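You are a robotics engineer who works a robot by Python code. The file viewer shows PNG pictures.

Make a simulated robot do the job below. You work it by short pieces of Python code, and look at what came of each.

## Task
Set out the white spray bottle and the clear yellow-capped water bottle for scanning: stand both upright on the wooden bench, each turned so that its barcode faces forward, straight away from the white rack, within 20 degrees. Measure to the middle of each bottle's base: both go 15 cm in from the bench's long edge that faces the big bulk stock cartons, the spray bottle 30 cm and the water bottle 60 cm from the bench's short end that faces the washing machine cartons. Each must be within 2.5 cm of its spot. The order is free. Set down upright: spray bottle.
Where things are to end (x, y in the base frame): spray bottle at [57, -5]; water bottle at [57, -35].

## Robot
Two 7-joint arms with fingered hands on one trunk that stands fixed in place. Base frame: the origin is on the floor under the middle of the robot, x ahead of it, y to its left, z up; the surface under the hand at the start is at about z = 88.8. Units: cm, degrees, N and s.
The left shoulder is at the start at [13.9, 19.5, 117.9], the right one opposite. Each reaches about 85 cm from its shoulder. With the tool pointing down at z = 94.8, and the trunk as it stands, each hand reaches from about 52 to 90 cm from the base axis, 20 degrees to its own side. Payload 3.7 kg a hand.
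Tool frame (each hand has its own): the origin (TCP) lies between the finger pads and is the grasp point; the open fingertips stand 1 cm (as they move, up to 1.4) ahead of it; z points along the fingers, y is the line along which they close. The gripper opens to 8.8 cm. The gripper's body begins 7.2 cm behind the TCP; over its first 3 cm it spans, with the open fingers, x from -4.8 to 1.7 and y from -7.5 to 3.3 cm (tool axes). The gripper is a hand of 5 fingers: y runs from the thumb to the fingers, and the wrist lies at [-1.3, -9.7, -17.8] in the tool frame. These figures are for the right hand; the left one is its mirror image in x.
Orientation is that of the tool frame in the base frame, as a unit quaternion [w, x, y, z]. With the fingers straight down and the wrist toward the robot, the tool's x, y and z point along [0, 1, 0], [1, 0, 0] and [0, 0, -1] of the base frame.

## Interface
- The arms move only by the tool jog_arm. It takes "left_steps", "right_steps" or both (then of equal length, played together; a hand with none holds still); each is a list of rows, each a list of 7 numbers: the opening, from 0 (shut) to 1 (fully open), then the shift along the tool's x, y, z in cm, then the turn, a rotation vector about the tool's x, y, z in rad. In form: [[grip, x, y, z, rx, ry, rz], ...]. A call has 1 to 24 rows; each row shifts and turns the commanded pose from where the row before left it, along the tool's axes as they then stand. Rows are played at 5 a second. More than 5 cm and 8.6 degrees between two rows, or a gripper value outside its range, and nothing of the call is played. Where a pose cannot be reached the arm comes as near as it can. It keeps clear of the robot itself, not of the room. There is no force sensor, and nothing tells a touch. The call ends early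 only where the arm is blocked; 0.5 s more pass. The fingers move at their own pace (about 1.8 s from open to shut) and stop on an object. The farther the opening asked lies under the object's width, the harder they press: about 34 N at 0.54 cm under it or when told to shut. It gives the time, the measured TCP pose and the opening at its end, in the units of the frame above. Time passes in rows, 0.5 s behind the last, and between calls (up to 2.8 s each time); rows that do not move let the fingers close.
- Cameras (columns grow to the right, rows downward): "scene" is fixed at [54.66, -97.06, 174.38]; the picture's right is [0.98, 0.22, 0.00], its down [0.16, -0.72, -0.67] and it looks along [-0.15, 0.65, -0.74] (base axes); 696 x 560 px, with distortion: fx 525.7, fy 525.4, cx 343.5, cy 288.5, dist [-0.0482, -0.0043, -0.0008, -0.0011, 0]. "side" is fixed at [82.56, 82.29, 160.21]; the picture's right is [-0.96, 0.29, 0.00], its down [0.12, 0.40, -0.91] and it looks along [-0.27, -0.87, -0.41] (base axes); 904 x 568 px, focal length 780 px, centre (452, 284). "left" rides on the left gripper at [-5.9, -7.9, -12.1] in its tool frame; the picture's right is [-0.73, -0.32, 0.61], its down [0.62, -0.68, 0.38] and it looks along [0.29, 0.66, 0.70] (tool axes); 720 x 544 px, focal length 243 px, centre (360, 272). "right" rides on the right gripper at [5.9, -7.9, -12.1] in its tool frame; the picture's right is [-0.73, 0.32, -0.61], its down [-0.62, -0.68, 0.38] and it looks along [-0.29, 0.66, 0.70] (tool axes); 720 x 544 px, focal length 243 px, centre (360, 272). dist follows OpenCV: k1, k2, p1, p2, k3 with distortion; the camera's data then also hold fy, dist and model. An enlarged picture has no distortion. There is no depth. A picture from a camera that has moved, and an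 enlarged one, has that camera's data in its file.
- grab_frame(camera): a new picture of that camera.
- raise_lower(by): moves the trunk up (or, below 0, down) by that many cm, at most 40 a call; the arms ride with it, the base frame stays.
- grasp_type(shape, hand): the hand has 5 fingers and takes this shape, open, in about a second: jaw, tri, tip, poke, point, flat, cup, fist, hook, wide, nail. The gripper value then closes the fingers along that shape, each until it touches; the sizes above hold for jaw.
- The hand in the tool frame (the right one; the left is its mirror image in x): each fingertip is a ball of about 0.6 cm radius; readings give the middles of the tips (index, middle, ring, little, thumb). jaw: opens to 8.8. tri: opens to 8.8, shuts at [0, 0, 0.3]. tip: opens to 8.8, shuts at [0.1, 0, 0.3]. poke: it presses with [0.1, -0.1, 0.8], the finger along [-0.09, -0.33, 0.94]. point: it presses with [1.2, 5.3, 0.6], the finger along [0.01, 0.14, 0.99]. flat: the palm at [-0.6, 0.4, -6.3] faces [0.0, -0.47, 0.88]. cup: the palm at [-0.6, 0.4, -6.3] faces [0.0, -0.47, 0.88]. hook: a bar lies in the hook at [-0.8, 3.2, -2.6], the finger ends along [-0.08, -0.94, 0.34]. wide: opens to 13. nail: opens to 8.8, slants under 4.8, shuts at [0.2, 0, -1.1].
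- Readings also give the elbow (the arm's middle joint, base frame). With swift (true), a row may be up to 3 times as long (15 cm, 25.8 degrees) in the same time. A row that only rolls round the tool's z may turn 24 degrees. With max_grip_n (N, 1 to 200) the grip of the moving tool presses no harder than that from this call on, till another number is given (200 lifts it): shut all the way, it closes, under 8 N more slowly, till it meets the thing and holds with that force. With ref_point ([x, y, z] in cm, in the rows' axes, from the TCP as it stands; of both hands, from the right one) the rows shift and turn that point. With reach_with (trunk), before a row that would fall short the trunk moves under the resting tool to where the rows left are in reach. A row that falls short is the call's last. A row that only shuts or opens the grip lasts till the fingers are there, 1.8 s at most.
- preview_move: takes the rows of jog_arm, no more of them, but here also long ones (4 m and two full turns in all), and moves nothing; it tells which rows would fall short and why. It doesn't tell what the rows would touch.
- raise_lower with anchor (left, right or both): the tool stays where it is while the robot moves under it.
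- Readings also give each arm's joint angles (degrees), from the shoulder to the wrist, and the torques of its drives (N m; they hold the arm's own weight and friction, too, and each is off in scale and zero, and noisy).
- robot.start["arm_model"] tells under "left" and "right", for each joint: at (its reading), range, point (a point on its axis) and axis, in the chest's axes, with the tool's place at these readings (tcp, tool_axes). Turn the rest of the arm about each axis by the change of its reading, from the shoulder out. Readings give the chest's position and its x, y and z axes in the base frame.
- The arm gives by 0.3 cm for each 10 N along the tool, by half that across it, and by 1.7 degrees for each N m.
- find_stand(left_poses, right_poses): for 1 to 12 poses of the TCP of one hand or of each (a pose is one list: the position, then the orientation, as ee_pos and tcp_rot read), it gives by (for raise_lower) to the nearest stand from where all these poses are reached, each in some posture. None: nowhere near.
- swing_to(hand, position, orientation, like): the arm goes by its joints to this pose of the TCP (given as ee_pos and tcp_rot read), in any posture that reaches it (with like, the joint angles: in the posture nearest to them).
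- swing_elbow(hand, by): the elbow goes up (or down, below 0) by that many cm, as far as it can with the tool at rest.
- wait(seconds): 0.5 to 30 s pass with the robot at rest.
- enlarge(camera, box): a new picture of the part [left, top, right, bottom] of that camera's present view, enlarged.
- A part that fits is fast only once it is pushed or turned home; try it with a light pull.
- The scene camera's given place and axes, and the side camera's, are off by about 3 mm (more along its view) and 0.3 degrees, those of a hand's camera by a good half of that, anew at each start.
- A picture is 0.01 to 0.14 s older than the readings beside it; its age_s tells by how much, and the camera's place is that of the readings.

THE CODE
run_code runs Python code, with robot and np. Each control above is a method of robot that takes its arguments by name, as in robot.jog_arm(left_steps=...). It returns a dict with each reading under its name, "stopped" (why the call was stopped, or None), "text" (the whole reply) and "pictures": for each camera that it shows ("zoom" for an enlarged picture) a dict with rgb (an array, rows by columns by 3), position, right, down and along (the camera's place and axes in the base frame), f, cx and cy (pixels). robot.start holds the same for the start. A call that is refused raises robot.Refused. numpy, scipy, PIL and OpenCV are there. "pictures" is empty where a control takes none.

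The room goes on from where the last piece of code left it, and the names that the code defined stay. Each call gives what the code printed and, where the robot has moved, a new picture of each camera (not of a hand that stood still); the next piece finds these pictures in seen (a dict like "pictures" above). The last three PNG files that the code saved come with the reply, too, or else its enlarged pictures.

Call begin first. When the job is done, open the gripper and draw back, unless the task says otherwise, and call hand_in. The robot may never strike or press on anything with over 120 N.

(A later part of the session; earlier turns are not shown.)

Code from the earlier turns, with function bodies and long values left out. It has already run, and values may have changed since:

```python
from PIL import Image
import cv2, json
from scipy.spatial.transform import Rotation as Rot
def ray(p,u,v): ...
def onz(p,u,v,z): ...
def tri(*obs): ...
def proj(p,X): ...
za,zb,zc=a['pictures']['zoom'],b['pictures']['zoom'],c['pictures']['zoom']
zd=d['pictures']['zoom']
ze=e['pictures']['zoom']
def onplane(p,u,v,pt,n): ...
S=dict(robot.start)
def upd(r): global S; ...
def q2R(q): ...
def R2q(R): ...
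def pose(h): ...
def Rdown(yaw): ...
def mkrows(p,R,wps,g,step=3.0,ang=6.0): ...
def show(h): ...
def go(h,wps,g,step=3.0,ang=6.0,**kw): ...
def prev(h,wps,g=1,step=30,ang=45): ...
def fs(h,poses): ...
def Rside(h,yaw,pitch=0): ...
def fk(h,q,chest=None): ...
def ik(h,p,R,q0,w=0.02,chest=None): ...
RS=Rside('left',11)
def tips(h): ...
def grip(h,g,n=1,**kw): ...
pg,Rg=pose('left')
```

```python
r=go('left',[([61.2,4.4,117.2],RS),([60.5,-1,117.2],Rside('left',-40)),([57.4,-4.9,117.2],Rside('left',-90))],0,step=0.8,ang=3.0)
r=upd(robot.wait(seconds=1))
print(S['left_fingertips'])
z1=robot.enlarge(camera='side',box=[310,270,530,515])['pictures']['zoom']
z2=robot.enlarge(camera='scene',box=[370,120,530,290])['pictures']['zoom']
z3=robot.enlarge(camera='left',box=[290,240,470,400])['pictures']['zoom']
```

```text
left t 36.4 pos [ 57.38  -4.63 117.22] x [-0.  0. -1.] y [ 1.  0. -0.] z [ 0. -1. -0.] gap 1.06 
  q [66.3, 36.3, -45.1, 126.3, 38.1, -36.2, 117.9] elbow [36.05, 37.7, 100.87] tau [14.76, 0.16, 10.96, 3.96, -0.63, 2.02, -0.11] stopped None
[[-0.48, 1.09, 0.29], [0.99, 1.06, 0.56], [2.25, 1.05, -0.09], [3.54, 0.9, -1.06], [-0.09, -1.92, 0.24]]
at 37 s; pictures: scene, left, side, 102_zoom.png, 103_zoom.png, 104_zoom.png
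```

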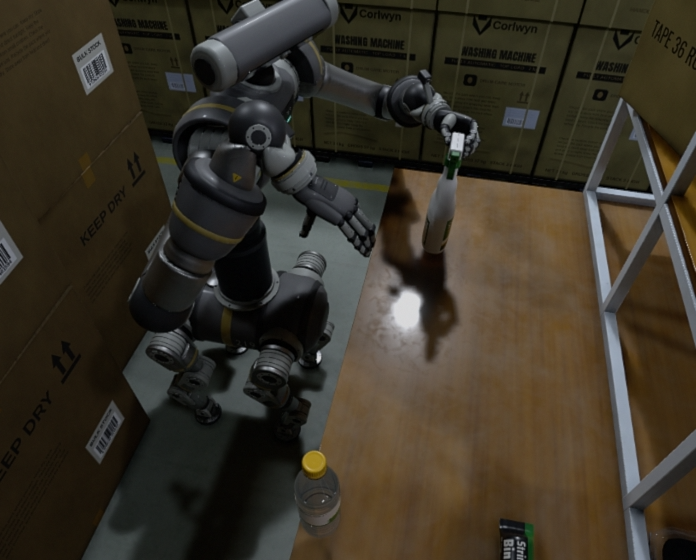

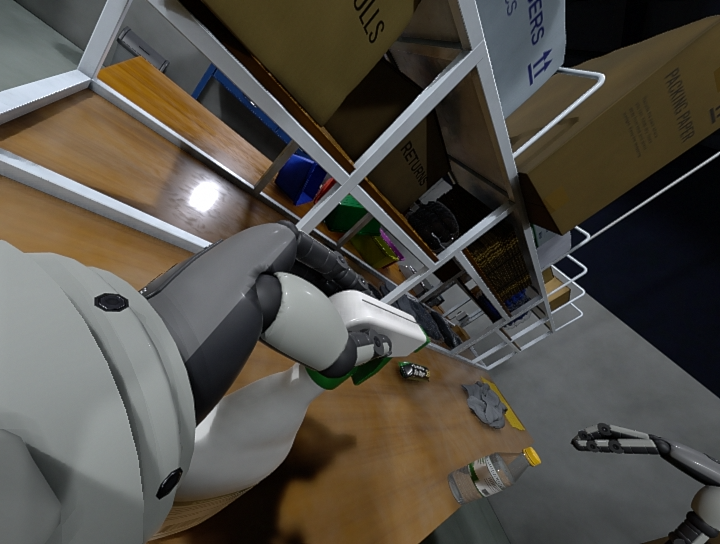

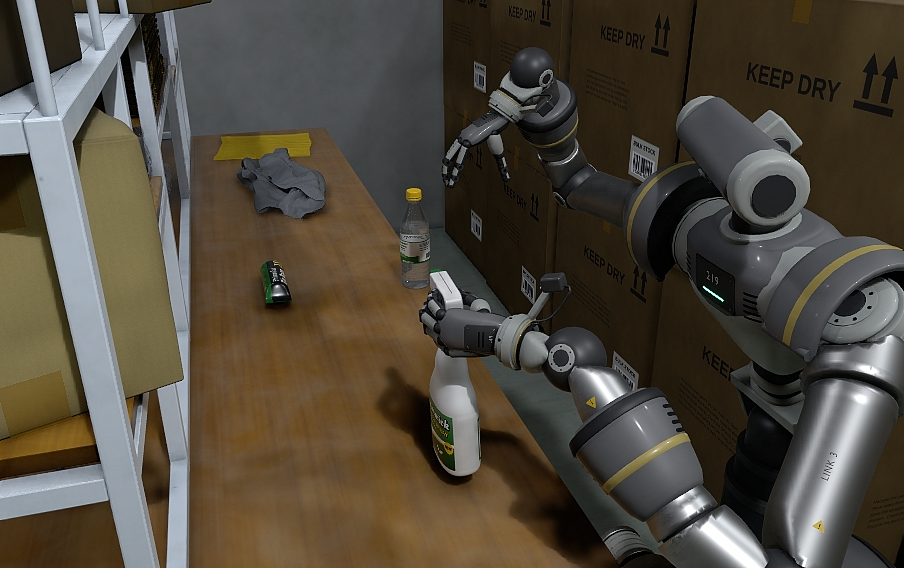

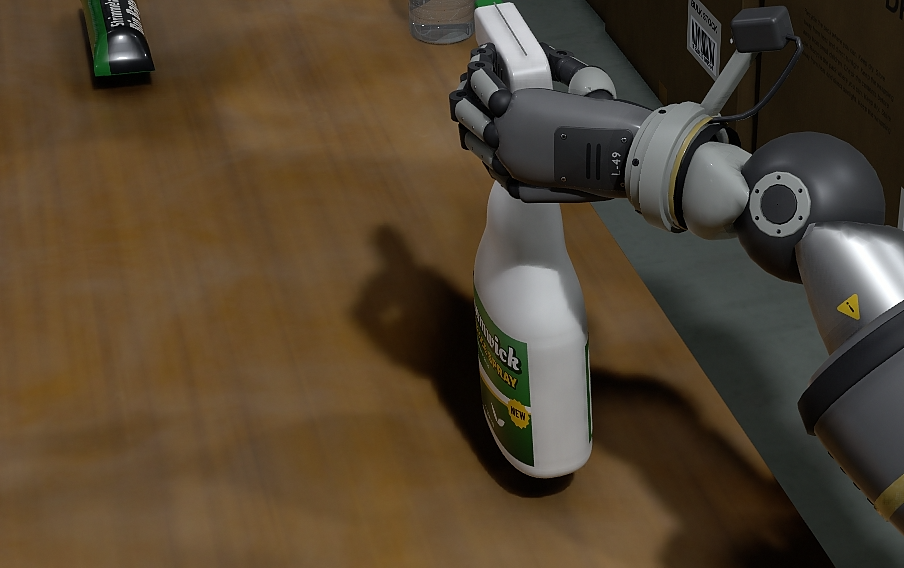

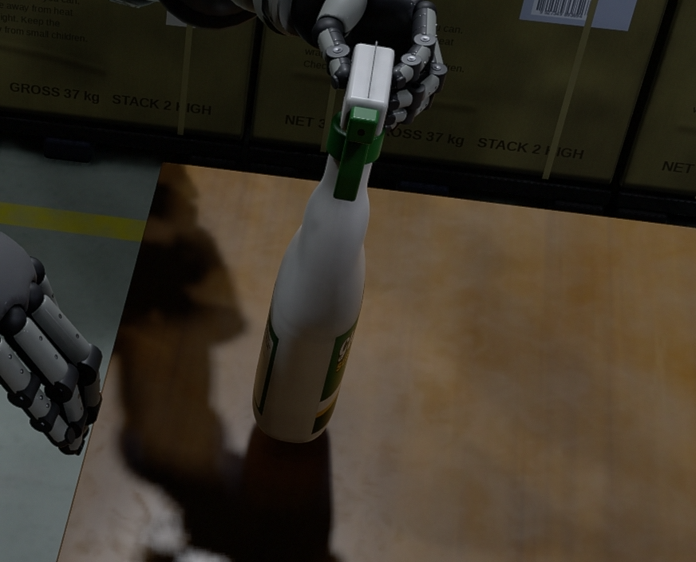

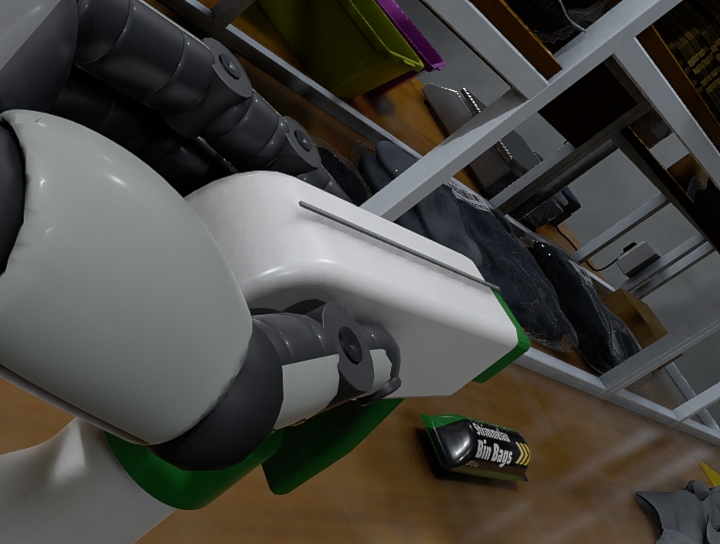

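```python
Y=np.array([0,1.,0])
print('scene bottom end',onplane(z2,291,441,[0,-9.9,0],Y),'shoulder',onplane(z2,311,335,[0,-10,0],Y))
print('side bottom end',onplane(z1,553,476,[0,0.3,0],Y),'shoulder',onplane(z1,555,338,[0,0.4,0],Y))
print('seam',tri((z2,376,42),(z1,526,55)),tri((z2,369,97),(z1,496,5)))
print('trigger tip',onplane(z2,344,198,[0,-9.1,0],Y))
print('neck',onplane(z2,348,180,[0,-4.9,0],Y),onplane(z1,525,215,[0,-4.9,0],Y))
for v,(u1,u2) in {400:(253,335),330:(268,359)}.items(): print(onplane(z2,(u1+u2)/2,v,[0,-5.2,0],Y))
for v,(u1,u2) in {430:(488,592),330:(475,589)}.items(): print(onplane(z1,(u1+u2)/2,v,[0,-4.7,0],Y))
# original reference
print('orig bottom scene',onz(za,310,490,88.8),'side',onz(zd,445,533,88.8))
```

```text
scene bottom end [55.7  -9.9  92.19] shoulder [ 55.78 -10.   101.79]
side bottom end [55.92  0.3  92.19] shoulder [ 55.89   0.4  101.94]
seam (array([ 56.69,  -2.39, 118.54]), [0.07, 0.07]) (array([ 56.64,  -8.75, 118.8 ]), [0.03, 0.03])
trigger tip [ 56.29  -9.1  111.94]
neck [ 56.42  -4.9  110.33] [ 56.06  -4.9  107.04]
[55.46 -5.2  91.72]
[55.94 -5.2  98.25]
[55.16 -4.7  91.75]
[55.68 -4.7  99.17]
orig bottom scene [61.58  2.61 88.8 ] side [61.83  7.77 88.8 ]
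at 37 s; pictures: none, as the robot has not moved
```

```python
RP=Rot.from_rotvec([0,np.radians(-2.3),0])*Rside('left',-90)
r=go('left',[([57.4,-4.7,116.5],RP),([57.4,-4.7,114.9],RP)],0,step=0.5,ang=0.6)
for i in range(3):
    r=upd(robot.jog_arm(left_steps=[[0,0.3,0,0,0,0,0]])); print(S['left_ee_pos'],S['left_joint torques'])
z1=robot.enlarge(camera='side',box=[310,270,530,515])['pictures']['zoom']
z2=robot.enlarge(camera='scene',box=[370,120,530,290])['pictures']['zoom']
```

```text
left t 39.5 pos [ 57.25  -4.94 115.04] x [ 0.04 -0.   -1.  ] y [1.   0.   0.04] z [ 0. -1.  0.] gap 1.01 
  q [62.1, 36.1, -45.6, 125.6, 34.5, -31.7, 115.2] elbow [35.2, 37.54, 99.32] tau [14.04, 0.38, 10.92, 4.43, -0.61, 2.1, -0.12] stopped None
[57.44, -4.82, 114.66] [13.77, 0.69, 10.98, 5.22, -0.6, 2.16, -0.12]
[57.52, -4.81, 114.31] [14.01, 0.62, 10.73, 4.33, -0.58, 1.91, -0.16]
[57.42, -4.86, 114.24] [11.91, 1.7, 7.7, 2.54, -0.39, 0.82, -0.28]
at 41 s; pictures: scene, left, side, 110_zoom.png, 111_zoom.png
```

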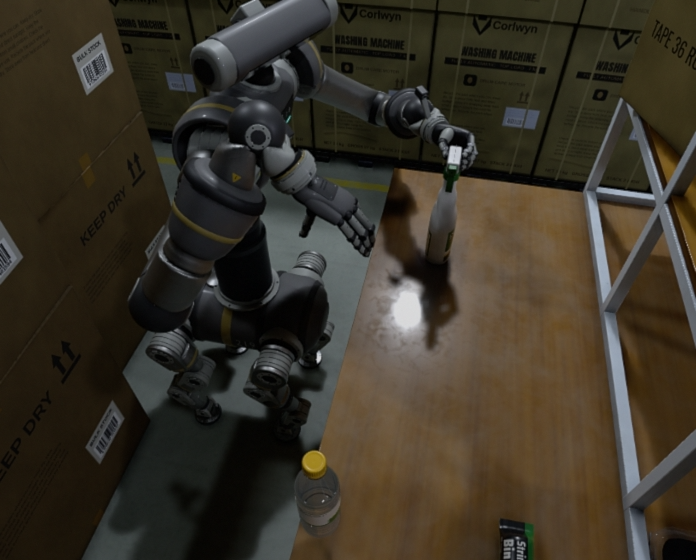

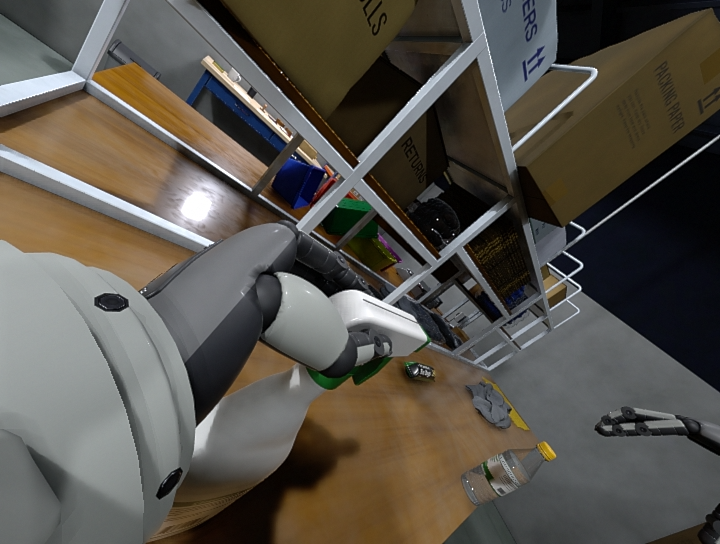

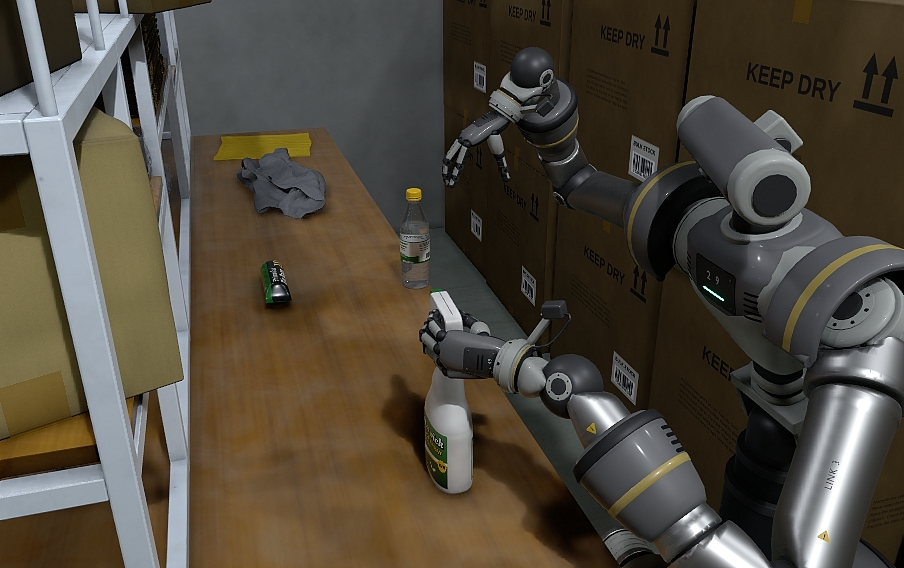

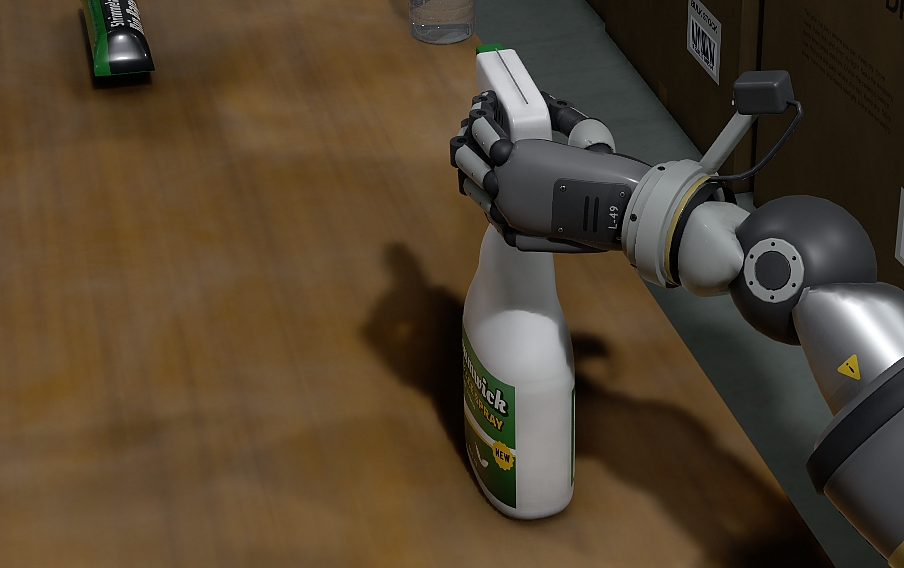

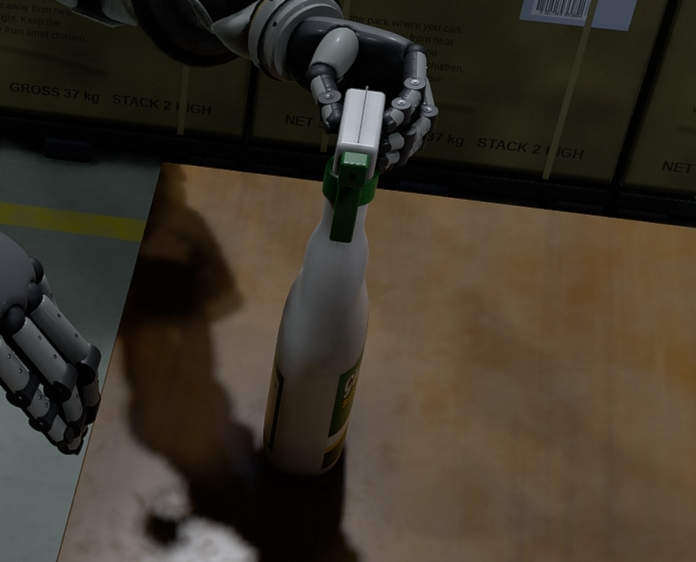

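```python
r=upd(robot.jog_arm(left_steps=[[g,0,0,0,0,0,0] for g in (0.15,0.22,0.3,0.4,0.55,0.9)]))
show('left');print(S['left_fingertips'])
r=go('left',[([57.4,5,115],None)],0.9,step=1.2)
z1=robot.enlarge(camera='side',box=[310,270,530,515])['pictures']['zoom']
z2=robot.enlarge(camera='scene',box=[370,120,530,290])['pictures']['zoom']
```

```text
left t 45.3 pos [ 57.42  -4.86 114.18] x [ 0.05 -0.   -1.  ] y [1.   0.   0.05] z [ 0. -1.  0.] gap 7.93 
  q [61.5, 36.8, -46.8, 124.8, 33.2, -29.5, 115.7] elbow [34.98, 37.75, 99.37] tau [11.69, 2.23, 7.16, 2.76, -0.35, 0.84, -0.45] stopped None
[[-0.51, 4.54, 0.36], [1.02, 4.47, 0.22], [2.3, 4.62, 0.01], [3.61, 4.31, -1.41], [-0.02, -4.6, 0.2]]
left t 47.4 pos [ 57.25   5.09 114.93] x [ 0.04 -0.   -1.  ] y [1.   0.   0.04] z [ 0. -1.  0.] gap 7.93 
  q [64.6, 58.6, -48.9, 126.4, 52.1, -13.6, 109.9] elbow [29.13, 46.75, 105.94] tau [10.28, 4.8, 8.02, 2.3, -0.28, 0.78, -0.43] stopped None
at 47 s; pictures: scene, left, side, 115_zoom.png, 116_zoom.png
```

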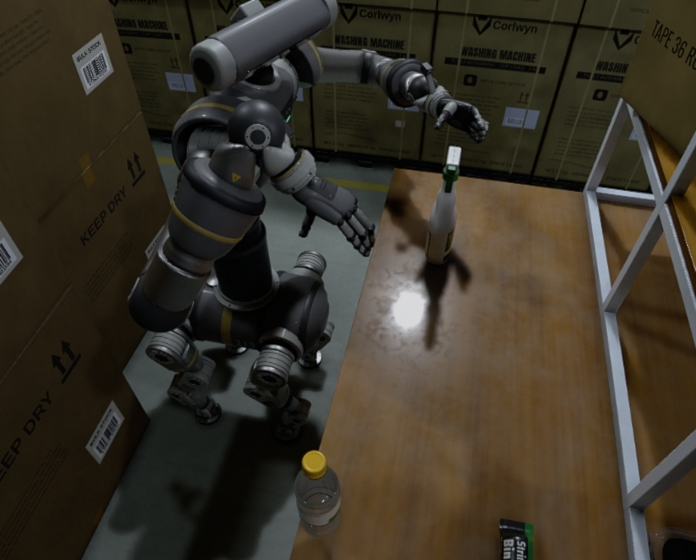

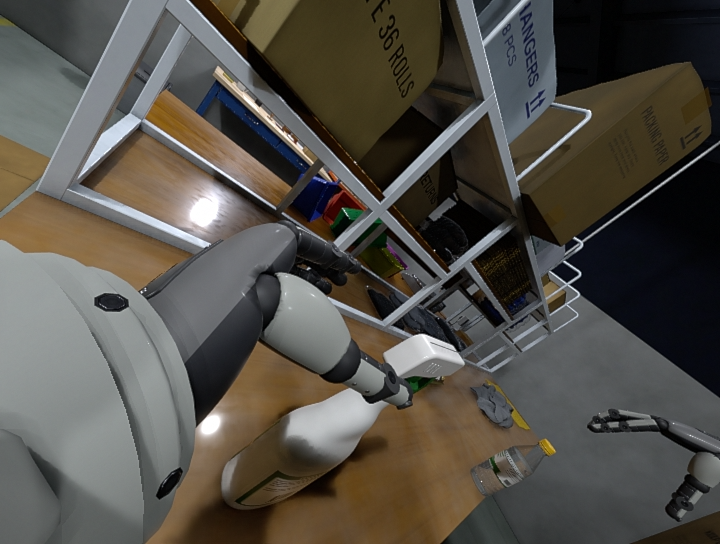

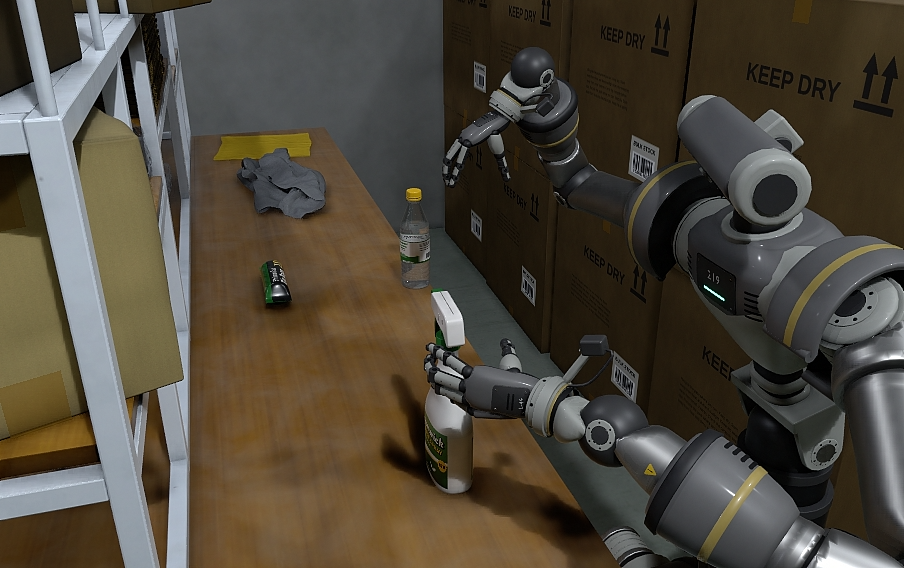

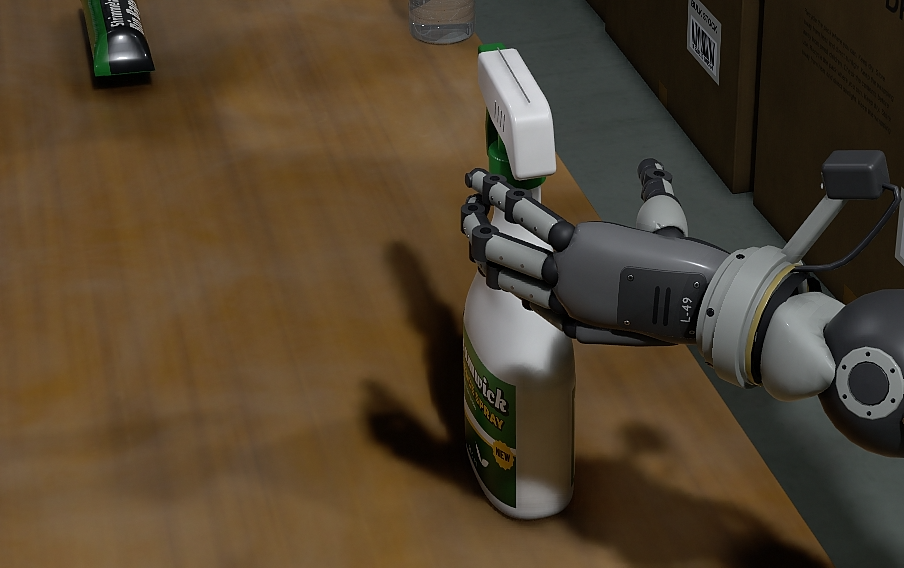

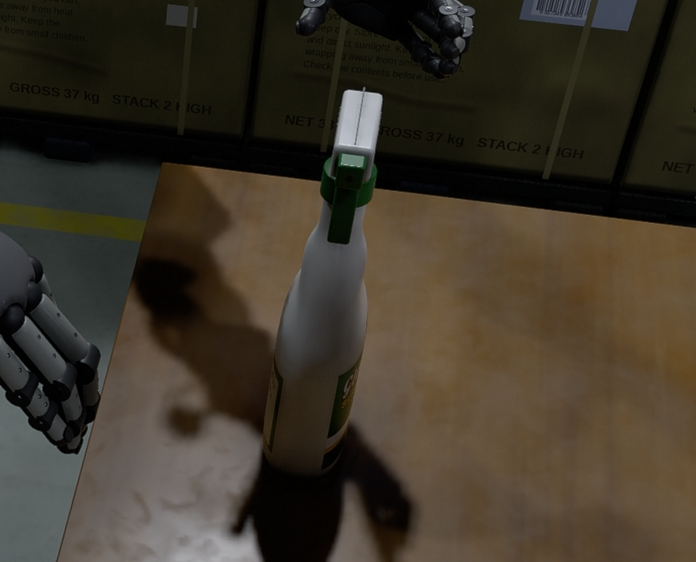

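```python
A=tri((z2,364,87),(z1,529,103))[0];B=tri((z2,356,144),(z1,498,51))[0]
print('seam',A,B,'heading',np.degrees(np.arctan2(*(B-A)[1::-1])),'axis',A+(B-A)*2.5/6.55)
def oncyl(p,u,v,c,rad):
    o,d=ray(p,u,v); oc=o[:2]-np.array(c[:2]); a_=d[:2]@d[:2]; b_=2*oc@d[:2]; c_=oc@oc-rad*rad
    t=(-b_-np.sqrt(b_*b_-4*a_*c_))/(2*a_); X=o+t*d
    return round(float(np.degrees(np.arctan2(X[1]-c[1],X[0]-c[0]))),1),round(X[2],1)
print('side',[oncyl(zc,u,v,[44.45,-70.21],3.25) for u,v in [(504,383),(522,374)]])
ce=onz(ze,603,287,110.3); print(ce)
print('right',[oncyl(ze,u,v,ce,3.25) for u,v in [(197,277),(215,337)]])
prev('left',[([55,15,122],None),([45,32,124],None)])
for yaw in (-20,0,20):
  for pitch in (0,15):
    q=np.array([20,40,30,100,0,-30,0.])
    Rk=Rside('right',yaw,pitch); zt=Rk.as_matrix()[:,2]
    for p,R in [(np.array([44.8,-70.4,99.5])-9*zt,Rk),([44.8,-70.4,99.5],Rk),([57,-35,99.5],Rside('right',yaw+39,pitch))]:
        q,e,mg=ik('right',np.array(p),R,q); print(yaw,pitch,np.array(p),np.round(q),round(e,2),round(mg),fk('right',q)[2][3],fk('right',q)[2][5])
```

```text
seam [ 56.47  -2.56 115.52] [ 56.43  -9.03 115.75] heading -90.3608767016965 axis [ 56.45  -5.03 115.61]
side [(121.4, np.float64(96.3)), (153.1, np.float64(96.1))]
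[ 44.89 -70.41 110.3 ]
right [(123.6, np.float64(96.6)), (161.7, np.float64(96.3))]
every row is in reach
left fingertips at the last pose, as now bent (base frame): [[49.8, 31.6, 124.7], [49.8, 31.7, 123.2], [49.9, 32.0, 121.9], [49.7, 33.4, 120.6], [40.6, 31.8, 123.8]]
-20 0 [ 36.34 -67.32  99.5 ] [  5.  10.  66. 116.  17. -28.  91.] 0.0 28 [  8.08 -27.94  86.13] [ 22.94 -52.13  98.24]
-20 0 [ 44.8 -70.4  99.5] [ 20.  15.  61. 104.  10. -28.  86.] 0.0 38 [ 16.94 -30.57  86.56] [ 31.4  -55.21  98.24]
-20 0 [ 57.  -35.   99.5] [  5.  10.  19. 130.  -1. -31. 104.] 0.0 14 [  9.44 -26.17  85.5 ] [ 37.03 -31.63  98.24]
-20 15 [ 36.63 -67.43 101.83] [  8.  16.  68. 122.  16. -54.  84.] 0.0 22 [ 10.08 -31.39  86.93] [ 23.49 -52.33 105.21]
-20 15 [ 44.8 -70.4  99.5] [ 20.  19.  59. 108.   6. -47.  84.] 0.0 36 [ 16.78 -33.05  87.52] [ 31.66 -55.31 102.89]
-20 15 [ 57.  -35.   99.5] [  8.  16.  18. 135.   1. -52.  98.] 0.0 9 [ 11.41 -29.6   86.18] [ 37.29 -31.54 102.88]
0 0 [ 35.8 -70.4  99.5] [ -2.  21.  72. 100.  77. -32.  45.] 0.0 44 [  4.89 -34.24  89.29] [ 18.01 -60.71  98.24]
0 0 [ 44.8 -70.4  99.5] [  4.  27.  59.  96.  60. -24.  60.] 0.0 48 [  8.84 -37.17  89.98] [ 27.01 -60.71  98.24]
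0 0 [ 57.  -35.   99.5] [  1.  24.  24. 123.  49. -24.  74.] 0.0 21 [  8.05 -34.47  88.61] [ 37.08 -38.66  98.24]
0 15 [ 36.11 -70.4  101.83] [ -2.  26.  75. 106.  56. -48.  59.] 0.0 38 [  4.9  -37.04  90.9 ] [ 18.6  -60.71 105.22]
0 15 [ 44.8 -70.4  99.5] [  6.  30.  62. 100.  44. -42.  66.] 0.0 44 [ 10.01 -38.31  90.54] [ 27.29 -60.71 102.89]
0 15 [ 57.  -35.   99.5] [  4.  26.  26. 128.  40. -44.  76.] 0.0 16 [  9.95 -35.57  88.88] [ 37.3  -38.49 102.88]
20 0 [ 36.34 -73.48  99.5 ] [  9.  34.  80.  75.  95. -62.  19.] 0.0 53 [ 10.57 -40.72  92.27] [ 16.32 -70.46  98.24]
20 0 [ 44.8 -70.4  99.5] [ 17.  31.  70.  80.  87. -55.  24.] 0.0 54 [ 14.7  -39.14  90.87] [ 24.77 -67.38  98.24]
20 0 [ 57.  -35.   99.5] [ 11.  23.  32. 111.  91. -48.  34.] 0.0 33 [ 12.84 -33.84  87.76] [ 39.53 -45.25  98.24]
20 15 [ 36.63 -73.37 101.83] [ -2.  39.  78.  82.  88. -60.  28.] 0.0 55 [  6.67 -42.92  95.13] [ 16.87 -70.26 105.22]
20 15 [ 44.8 -70.4  99.5] [  6.  37.  65.  85.  79. -52.  33.] 0.0 59 [ 10.3  -41.9   93.33] [ 25.04 -67.28 102.89]
20 15 [ 57.  -35.   99.5] [  7.  35.  28. 116.  79. -47.  46.] 0.0 28 [ 11.56 -39.66  91.33] [ 39.68 -45.02 102.89]
at 47 s; pictures: scene, side
```

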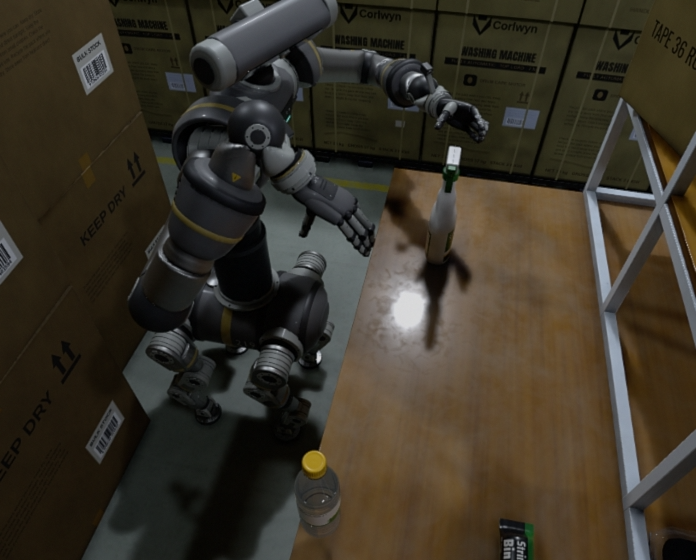

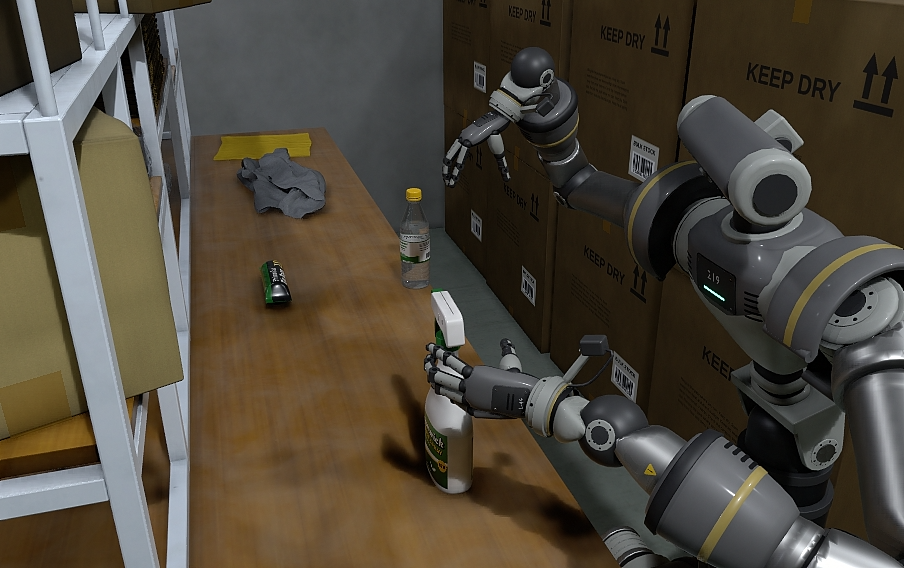

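```python
r=go('left',[([55,15,122],None),([45,32,124],None)],1)
RW=Rside('right',10); zt=RW.as_matrix()[:,2]; Wc=np.array([44.85,-70.45,99.3])
wps=[([45,-48,120],Rside('right',50,40)),([38,-66,119],RW),(Wc-11*zt+[0,0,12],RW),(Wc-11*zt,RW),(Wc,RW),(Wc+[0,0,3],RW),([57,-35,102.3],Rside('right',50)),([57,-35,99.3],None),([50,-43.4,99.3],None)]
r=prev('right',wps)
q=np.array(S['right_joint angles']);Rl=pose('right')[1]
for p,R in wps:
    Rl=R if R is not None else Rl
    q,e,mg=ik('right',np.array(p),Rl,q); print(np.array(p),np.round(q),round(e,2),round(mg),fk('right',q)[2][3],fk('right',q)[2][5])
```

```text
left t 51.0 pos [ 45.2   32.25 124.04] x [ 0.04 -0.   -1.  ] y [1.   0.   0.04] z [ 0.   -1.    0.01] gap 8.69 
  q [13.9, 52.8, 47.3, 119.3, 126.5, -65.8, 54.2] elbow [14.73, 47.23, 99.29] tau [4.53, 12.32, 5.71, 1.87, 0.22, 0.58, -0.48] stopped None
every row is in reach
right fingertips at the last pose, as now bent (base frame): [[53.9, -46.5, 99.8], [54.0, -46.5, 98.4], [53.8, -46.7, 97.0], [52.7, -47.8, 95.7], [46.3, -40.2, 99.3]]
[ 45 -48 120] [-17.  64.  81. 118.  91. -79.  61.] 0.0 26 [  7.46 -50.81 107.78] [ 28.3  -52.83 130.47]
[ 38 -66 119] [ -0.  39.  82. 113.  67. -56.  74.] 0.0 31 [  6.9  -42.7   94.77] [ 18.8  -59.55 117.74]
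[ 34.02 -72.36 111.3 ] [ -1.  35.  84.  97.  82. -53.  49.] 0.0 47 [  6.13 -41.25  93.63] [ 14.82 -65.91 110.04]
[ 34.02 -72.36  99.3 ] [  5.  26.  81.  88.  90. -52.  27.] 0.0 49 [  8.28 -36.88  89.83] [ 14.82 -65.91  98.04]
[ 44.85 -70.45  99.3 ] [ 13.  27.  67.  89.  79. -41.  34.] 0.0 50 [ 12.82 -37.25  89.52] [ 25.65 -64.    98.04]
[ 44.85 -70.45 102.3 ] [ 11.  30.  66.  92.  76. -40.  41.] 0.0 52 [ 11.82 -38.53  90.42] [ 25.65 -64.   101.04]
[ 57.  -35.  102.3] [  5.  27.  29. 120.  76. -35.  54.] 0.0 24 [ 10.35 -36.21  89.1 ] [ 38.14 -42.4  101.04]
[ 57.  -35.   99.3] [  3.  27.  27. 117.  81. -31.  46.] 0.0 27 [  9.35 -35.86  89.04] [ 38.14 -42.4   98.04]
[ 50.  -43.4  99.3] [  2.  21.  48. 112.  97. -51.  31.] 0.0 32 [  7.6  -33.47  88.14] [ 31.14 -50.8   98.04]
at 51 s; pictures: scene, left, side
```

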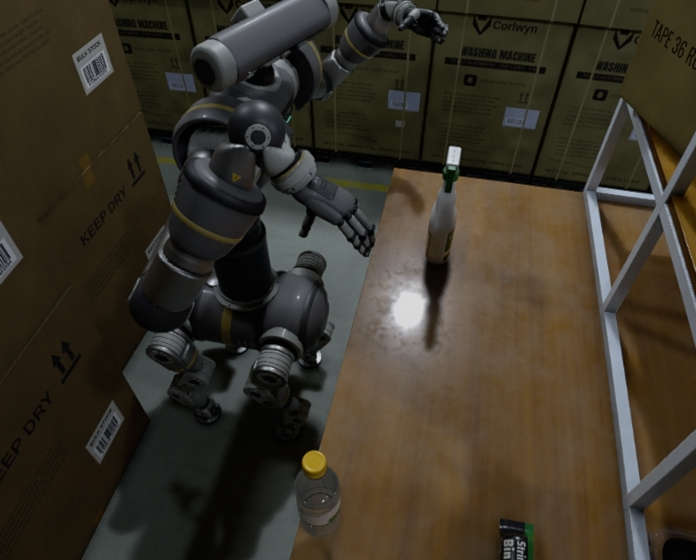

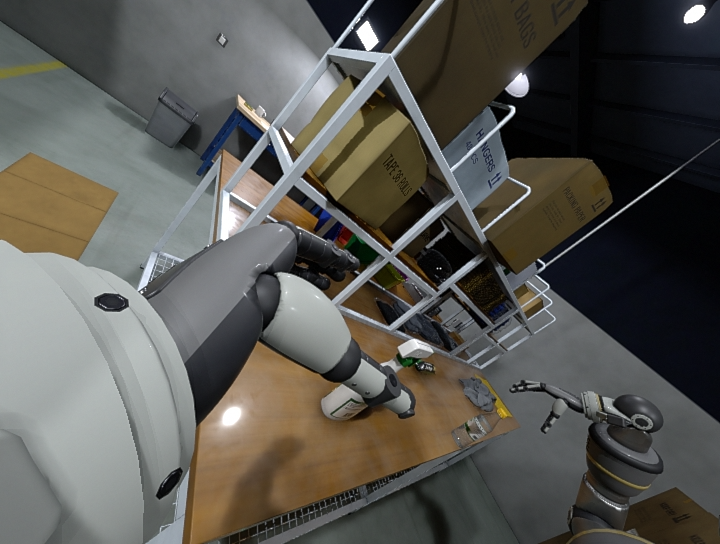

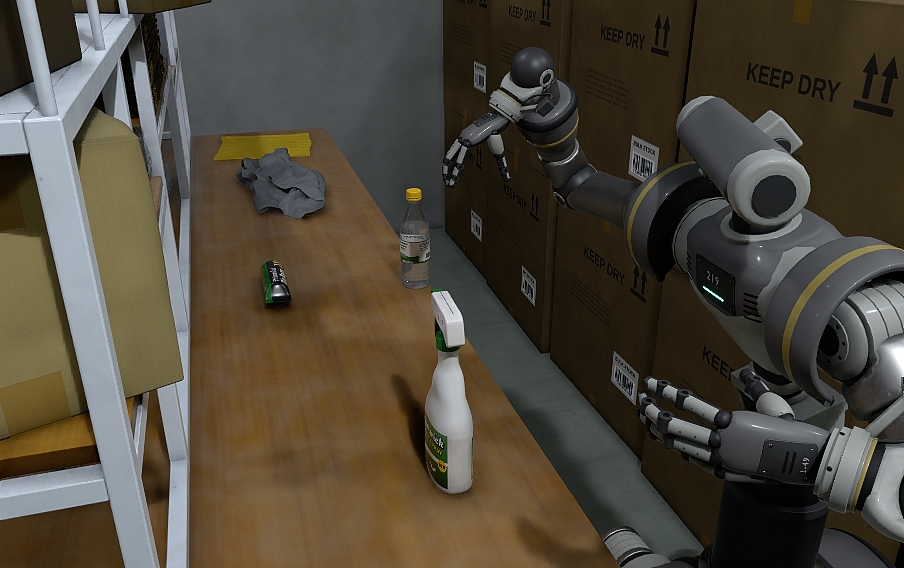

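```python
r=go('right',wps[:2],1)
if not r['stopped']: r=go('right',wps[2:4],1,step=2.5)
z1=robot.enlarge(camera='side',box=[370,170,540,300])['pictures']['zoom']
z2=robot.enlarge(camera='scene',box=[170,420,370,560])['pictures']['zoom']
z3=robot.enlarge(camera='right',box=[200,260,460,480])['pictures']['zoom']
```

```text
right t 55.8 pos [ 37.83 -66.05 119.16] x [ 0. -0.  1.] y [ 0.17 -0.98 -0.  ] z [0.98 0.17 0.  ] gap 8.75 
  q [26.5, 35.4, 81.4, 113.1, 58.2, -76.6, 61.9] elbow [18.43, -41.15, 93.14] tau [1.19, 14.16, 0.56, 5.77, 0.37, 0.89, -0.08] stopped None
right t 58.2 pos [ 34.14 -72.29  99.15] x [ 0. -0.  1.] y [ 0.18 -0.98 -0.  ] z [0.98 0.18 0.  ] gap 8.75 
  q [23.1, 25.0, 91.7, 87.0, 74.0, -68.9, 23.4] elbow [16.87, -36.24, 89.47] tau [0.61, 14.26, -0.56, 7.27, 0.59, 0.52, -0.06] stopped None
at 58 s; pictures: scene, right, side, 125_zoom.png, 126_zoom.png, 127_zoom.png
```

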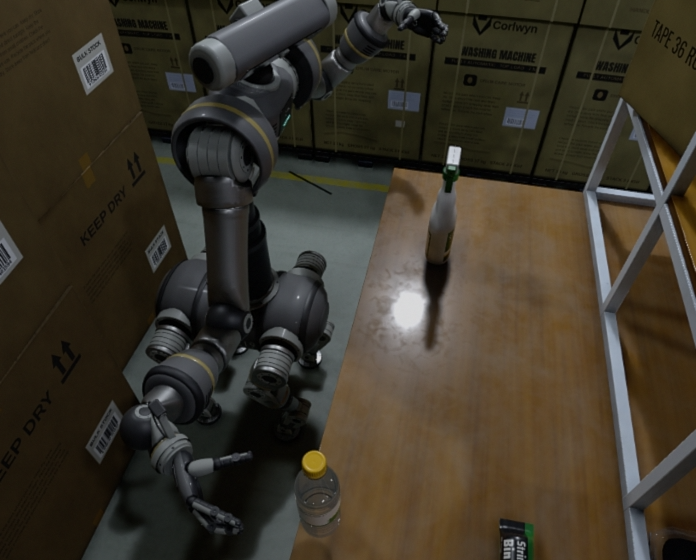

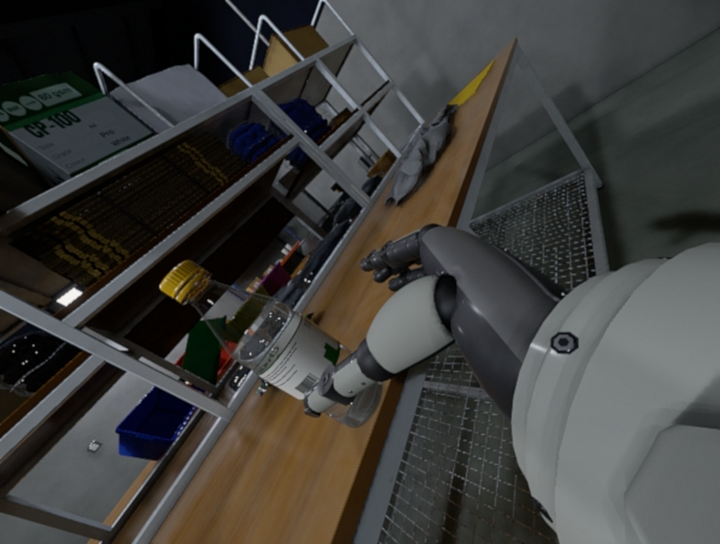

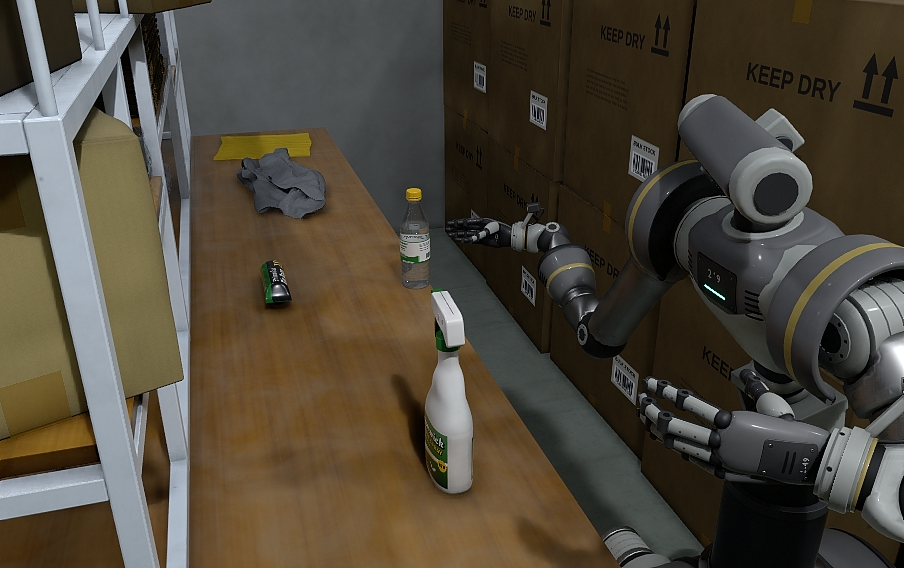

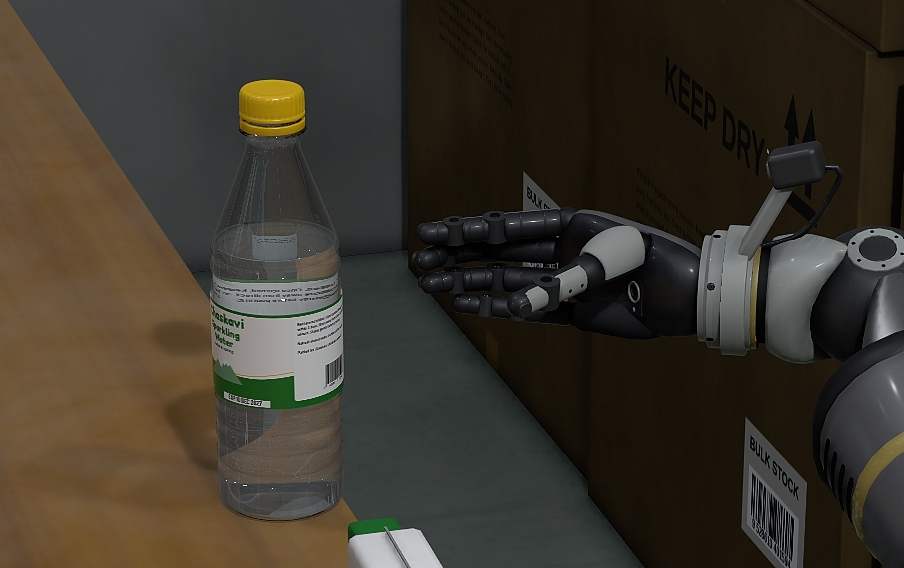

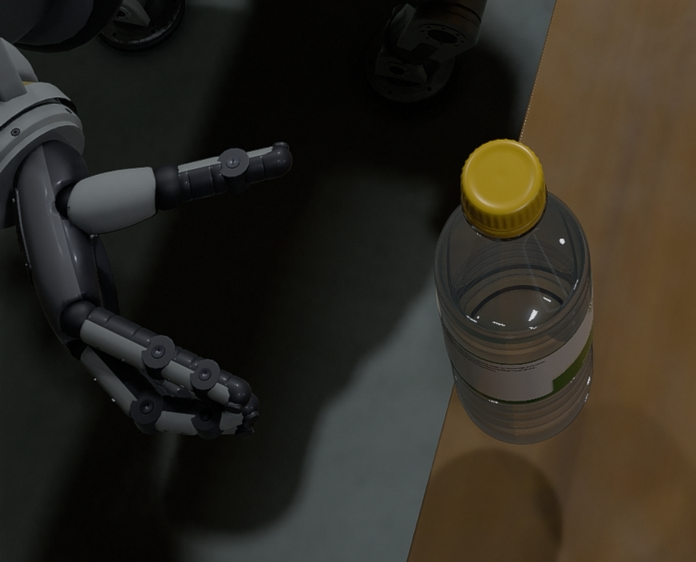

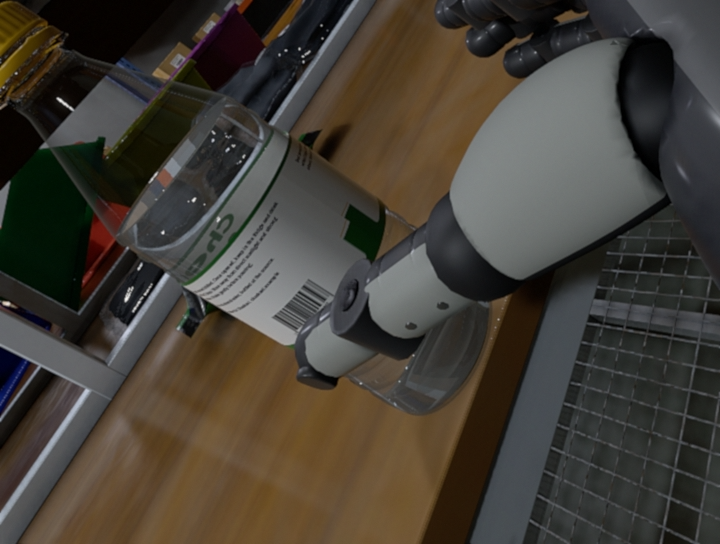

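```python
T=tips('right')
print(T[0],tri((z1,428,232),(z2,238,391)));print(T[4],tri((z1,520,305),(z2,279,158)))
pr=seen['right']
print('cap',tri((z1,272,88),(z2,502,175),(pr,177,277)), tri((ze,603,287),(pr,177,277)))
print('barcode',[oncyl(z3,u,v,[44.85,-70.45],3.25) for u,v in [(284,322),(319,288)]])
for X in ([44.85,-70.45,88.8],[44.85,-70.45,100],[44.85,-70.45,110.3]): print(proj(z3,X),proj(pr,X))
im=z3['rgb'].copy()
for zz in (89.3,95,99.5):
    for a_ in range(0,360,5):
        u,v=proj(z3,[44.85+3.25*np.cos(np.radians(a_)),-70.45+3.25*np.sin(np.radians(a_)),zz]); cv2.circle(im,(int(u),int(v)),1,(255,0,0),-1)
Image.fromarray(im).save('ov.png')
```

```text
[ 35.21 -77.18  99.64] (array([ 34.9 , -76.82,  99.55]), [0.25, 0.25])
[ 33.43 -67.34  99.16] (array([ 33.07, -67.01,  98.96]), [0.21, 0.21])
cap (array([ 44.59, -70.37, 110.04]), [0.26, 0.18, 0.21]) (array([ 45.01, -70.59, 110.04]), [0.13, 0.13])
barcode [(129.6, np.float64(96.5)), (159.6, np.float64(96.4))]
[442.8  344.11] [363.48 399.14]
[228.58 204.42] [276.85 342.65]
[-30.94  35.18] [171.91 274.22]
at 58 s; pictures: ov.png
```

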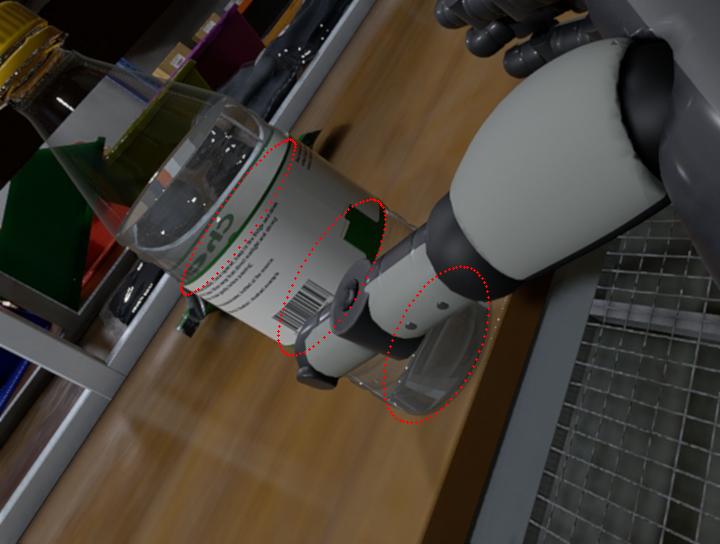

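```python
Wc=np.array([44.95,-70.6,99.0])
r=go('right',[(Wc-5*zt,RW)],1,step=1.5)
r=go('right',[(Wc+0.3*zt,RW)],1,step=0.8)
z1=robot.enlarge(camera='side',box=[370,170,540,300])['pictures']['zoom']
z2=robot.enlarge(camera='scene',box=[220,420,390,560])['pictures']['zoom']
```

```text
right t 59.4 pos [ 40.09 -71.61  98.87] x [-0.  0.  1.] y [ 0.17 -0.99  0.  ] z [0.99 0.17 0.  ] gap 8.75 
  q [28.1, 23.4, 84.6, 87.1, 69.6, -63.2, 23.5] elbow [19.63, -35.1, 89.2] tau [2.34, 13.37, -0.46, 7.73, 0.57, 0.51, -0.01] stopped None
right t 61.2 pos [ 45.32 -70.63  99.11] x [-0.  0.  1.] y [ 0.17 -0.99  0.  ] z [0.99 0.17 0.  ] gap 8.75 
  q [32.9, 22.0, 79.1, 87.5, 64.8, -59.4, 24.8] elbow [22.44, -34.49, 89.6] tau [4.23, 12.52, -1.01, 8.02, 0.57, 0.49, -0.02] stopped None
at 61 s; pictures: scene, right, side, 131_zoom.png, 132_zoom.png
```

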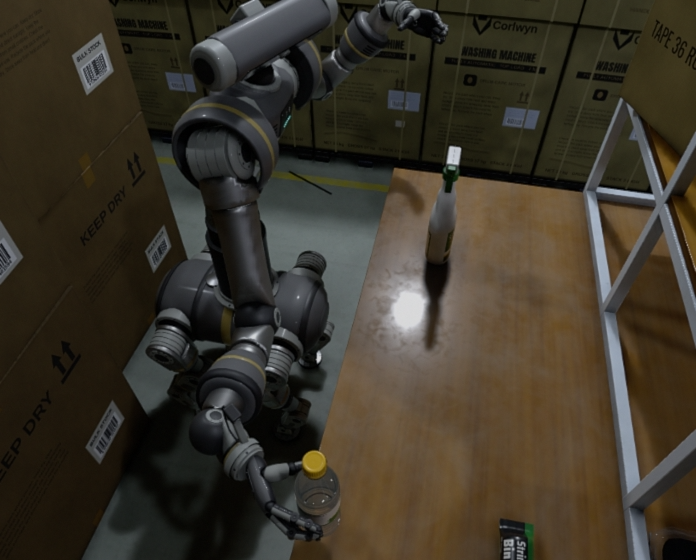

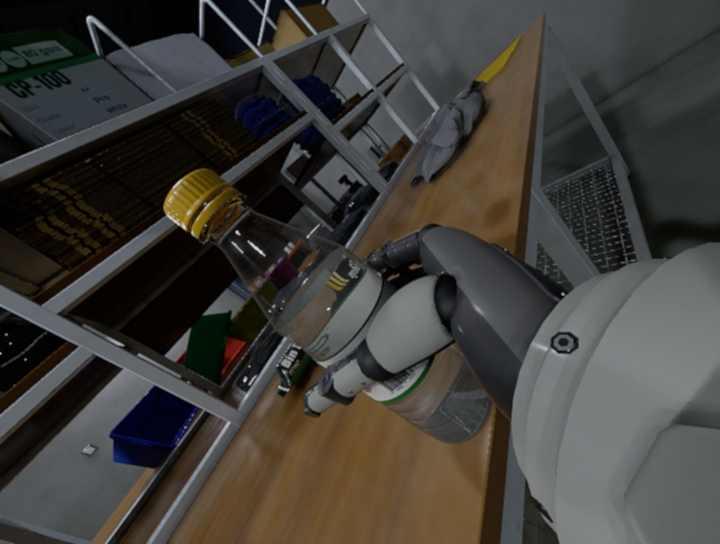

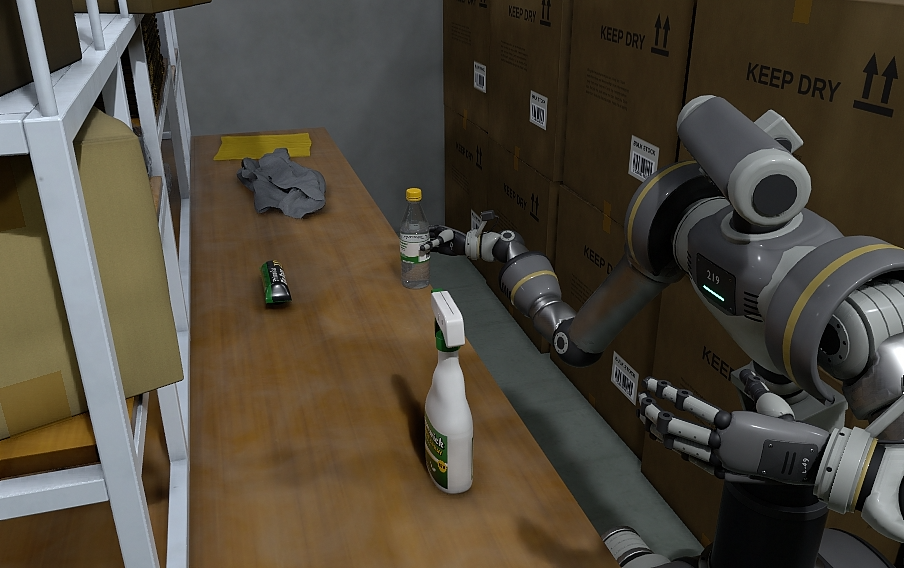

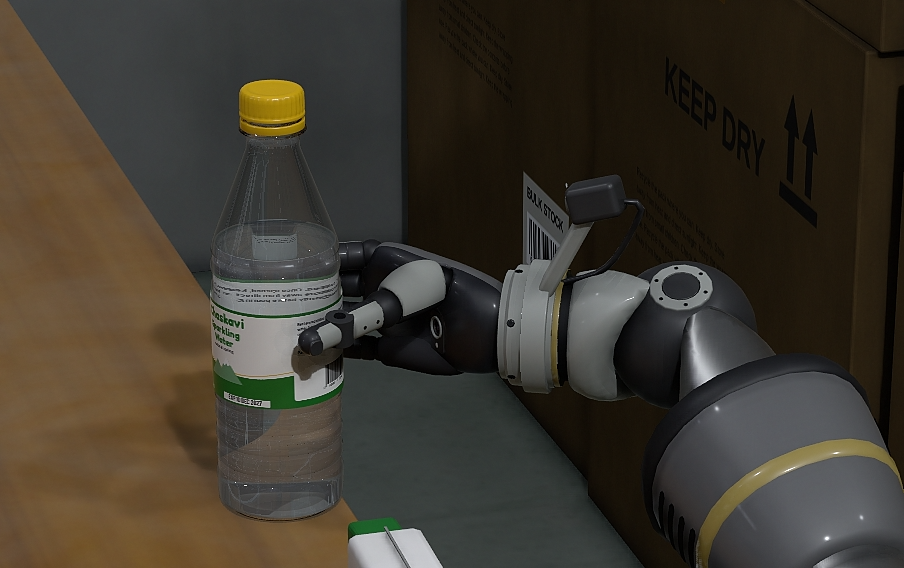

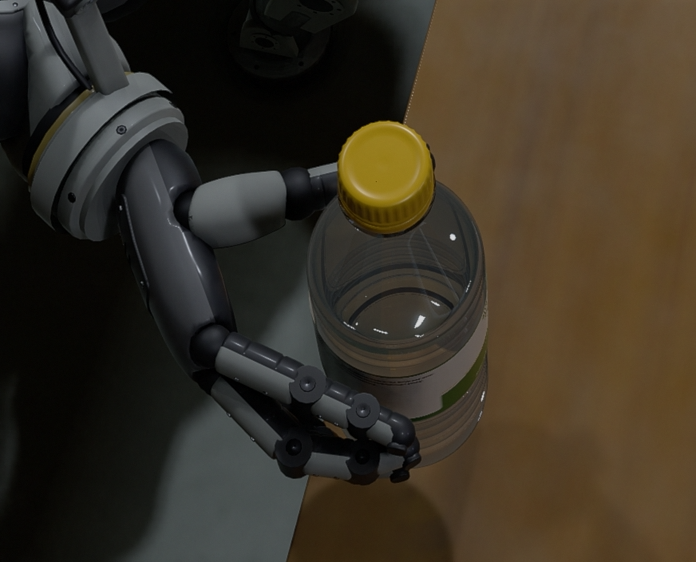

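```python
r=upd(robot.jog_arm(right_steps=[[0.88,0,0,0,0,0,0],[0.8,0,0,0,0,0,0]],max_grip_n=22))
r=grip('right',0.0,3,max_grip_n=22)
z1=robot.enlarge(camera='side',box=[370,170,540,300])['pictures']['zoom']
z2=robot.enlarge(camera='scene',box=[220,420,390,560])['pictures']['zoom']
```

```text
right t 64.2 pos [ 45.3  -70.61  99.15] x [0. 0. 1.] y [ 0.17 -0.99  0.  ] z [ 0.99  0.17 -0.  ] gap 5.25 
  q [32.8, 22.0, 79.1, 87.7, 64.7, -59.5, 25.0] elbow [22.22, -34.79, 89.3] tau [3.54, 12.03, -1.09, 7.55, 0.62, 0.26, 0.04] stopped None
  tips [[0.49, 3.46, 0.37], [-0.97, 3.58, 0.33], [-2.26, 3.54, -0.03], [-3.57, 3.53, -1.07], [-0.04, -3.03, 0.33]]
at 64 s; pictures: scene, right, side, 136_zoom.png, 137_zoom.png
```

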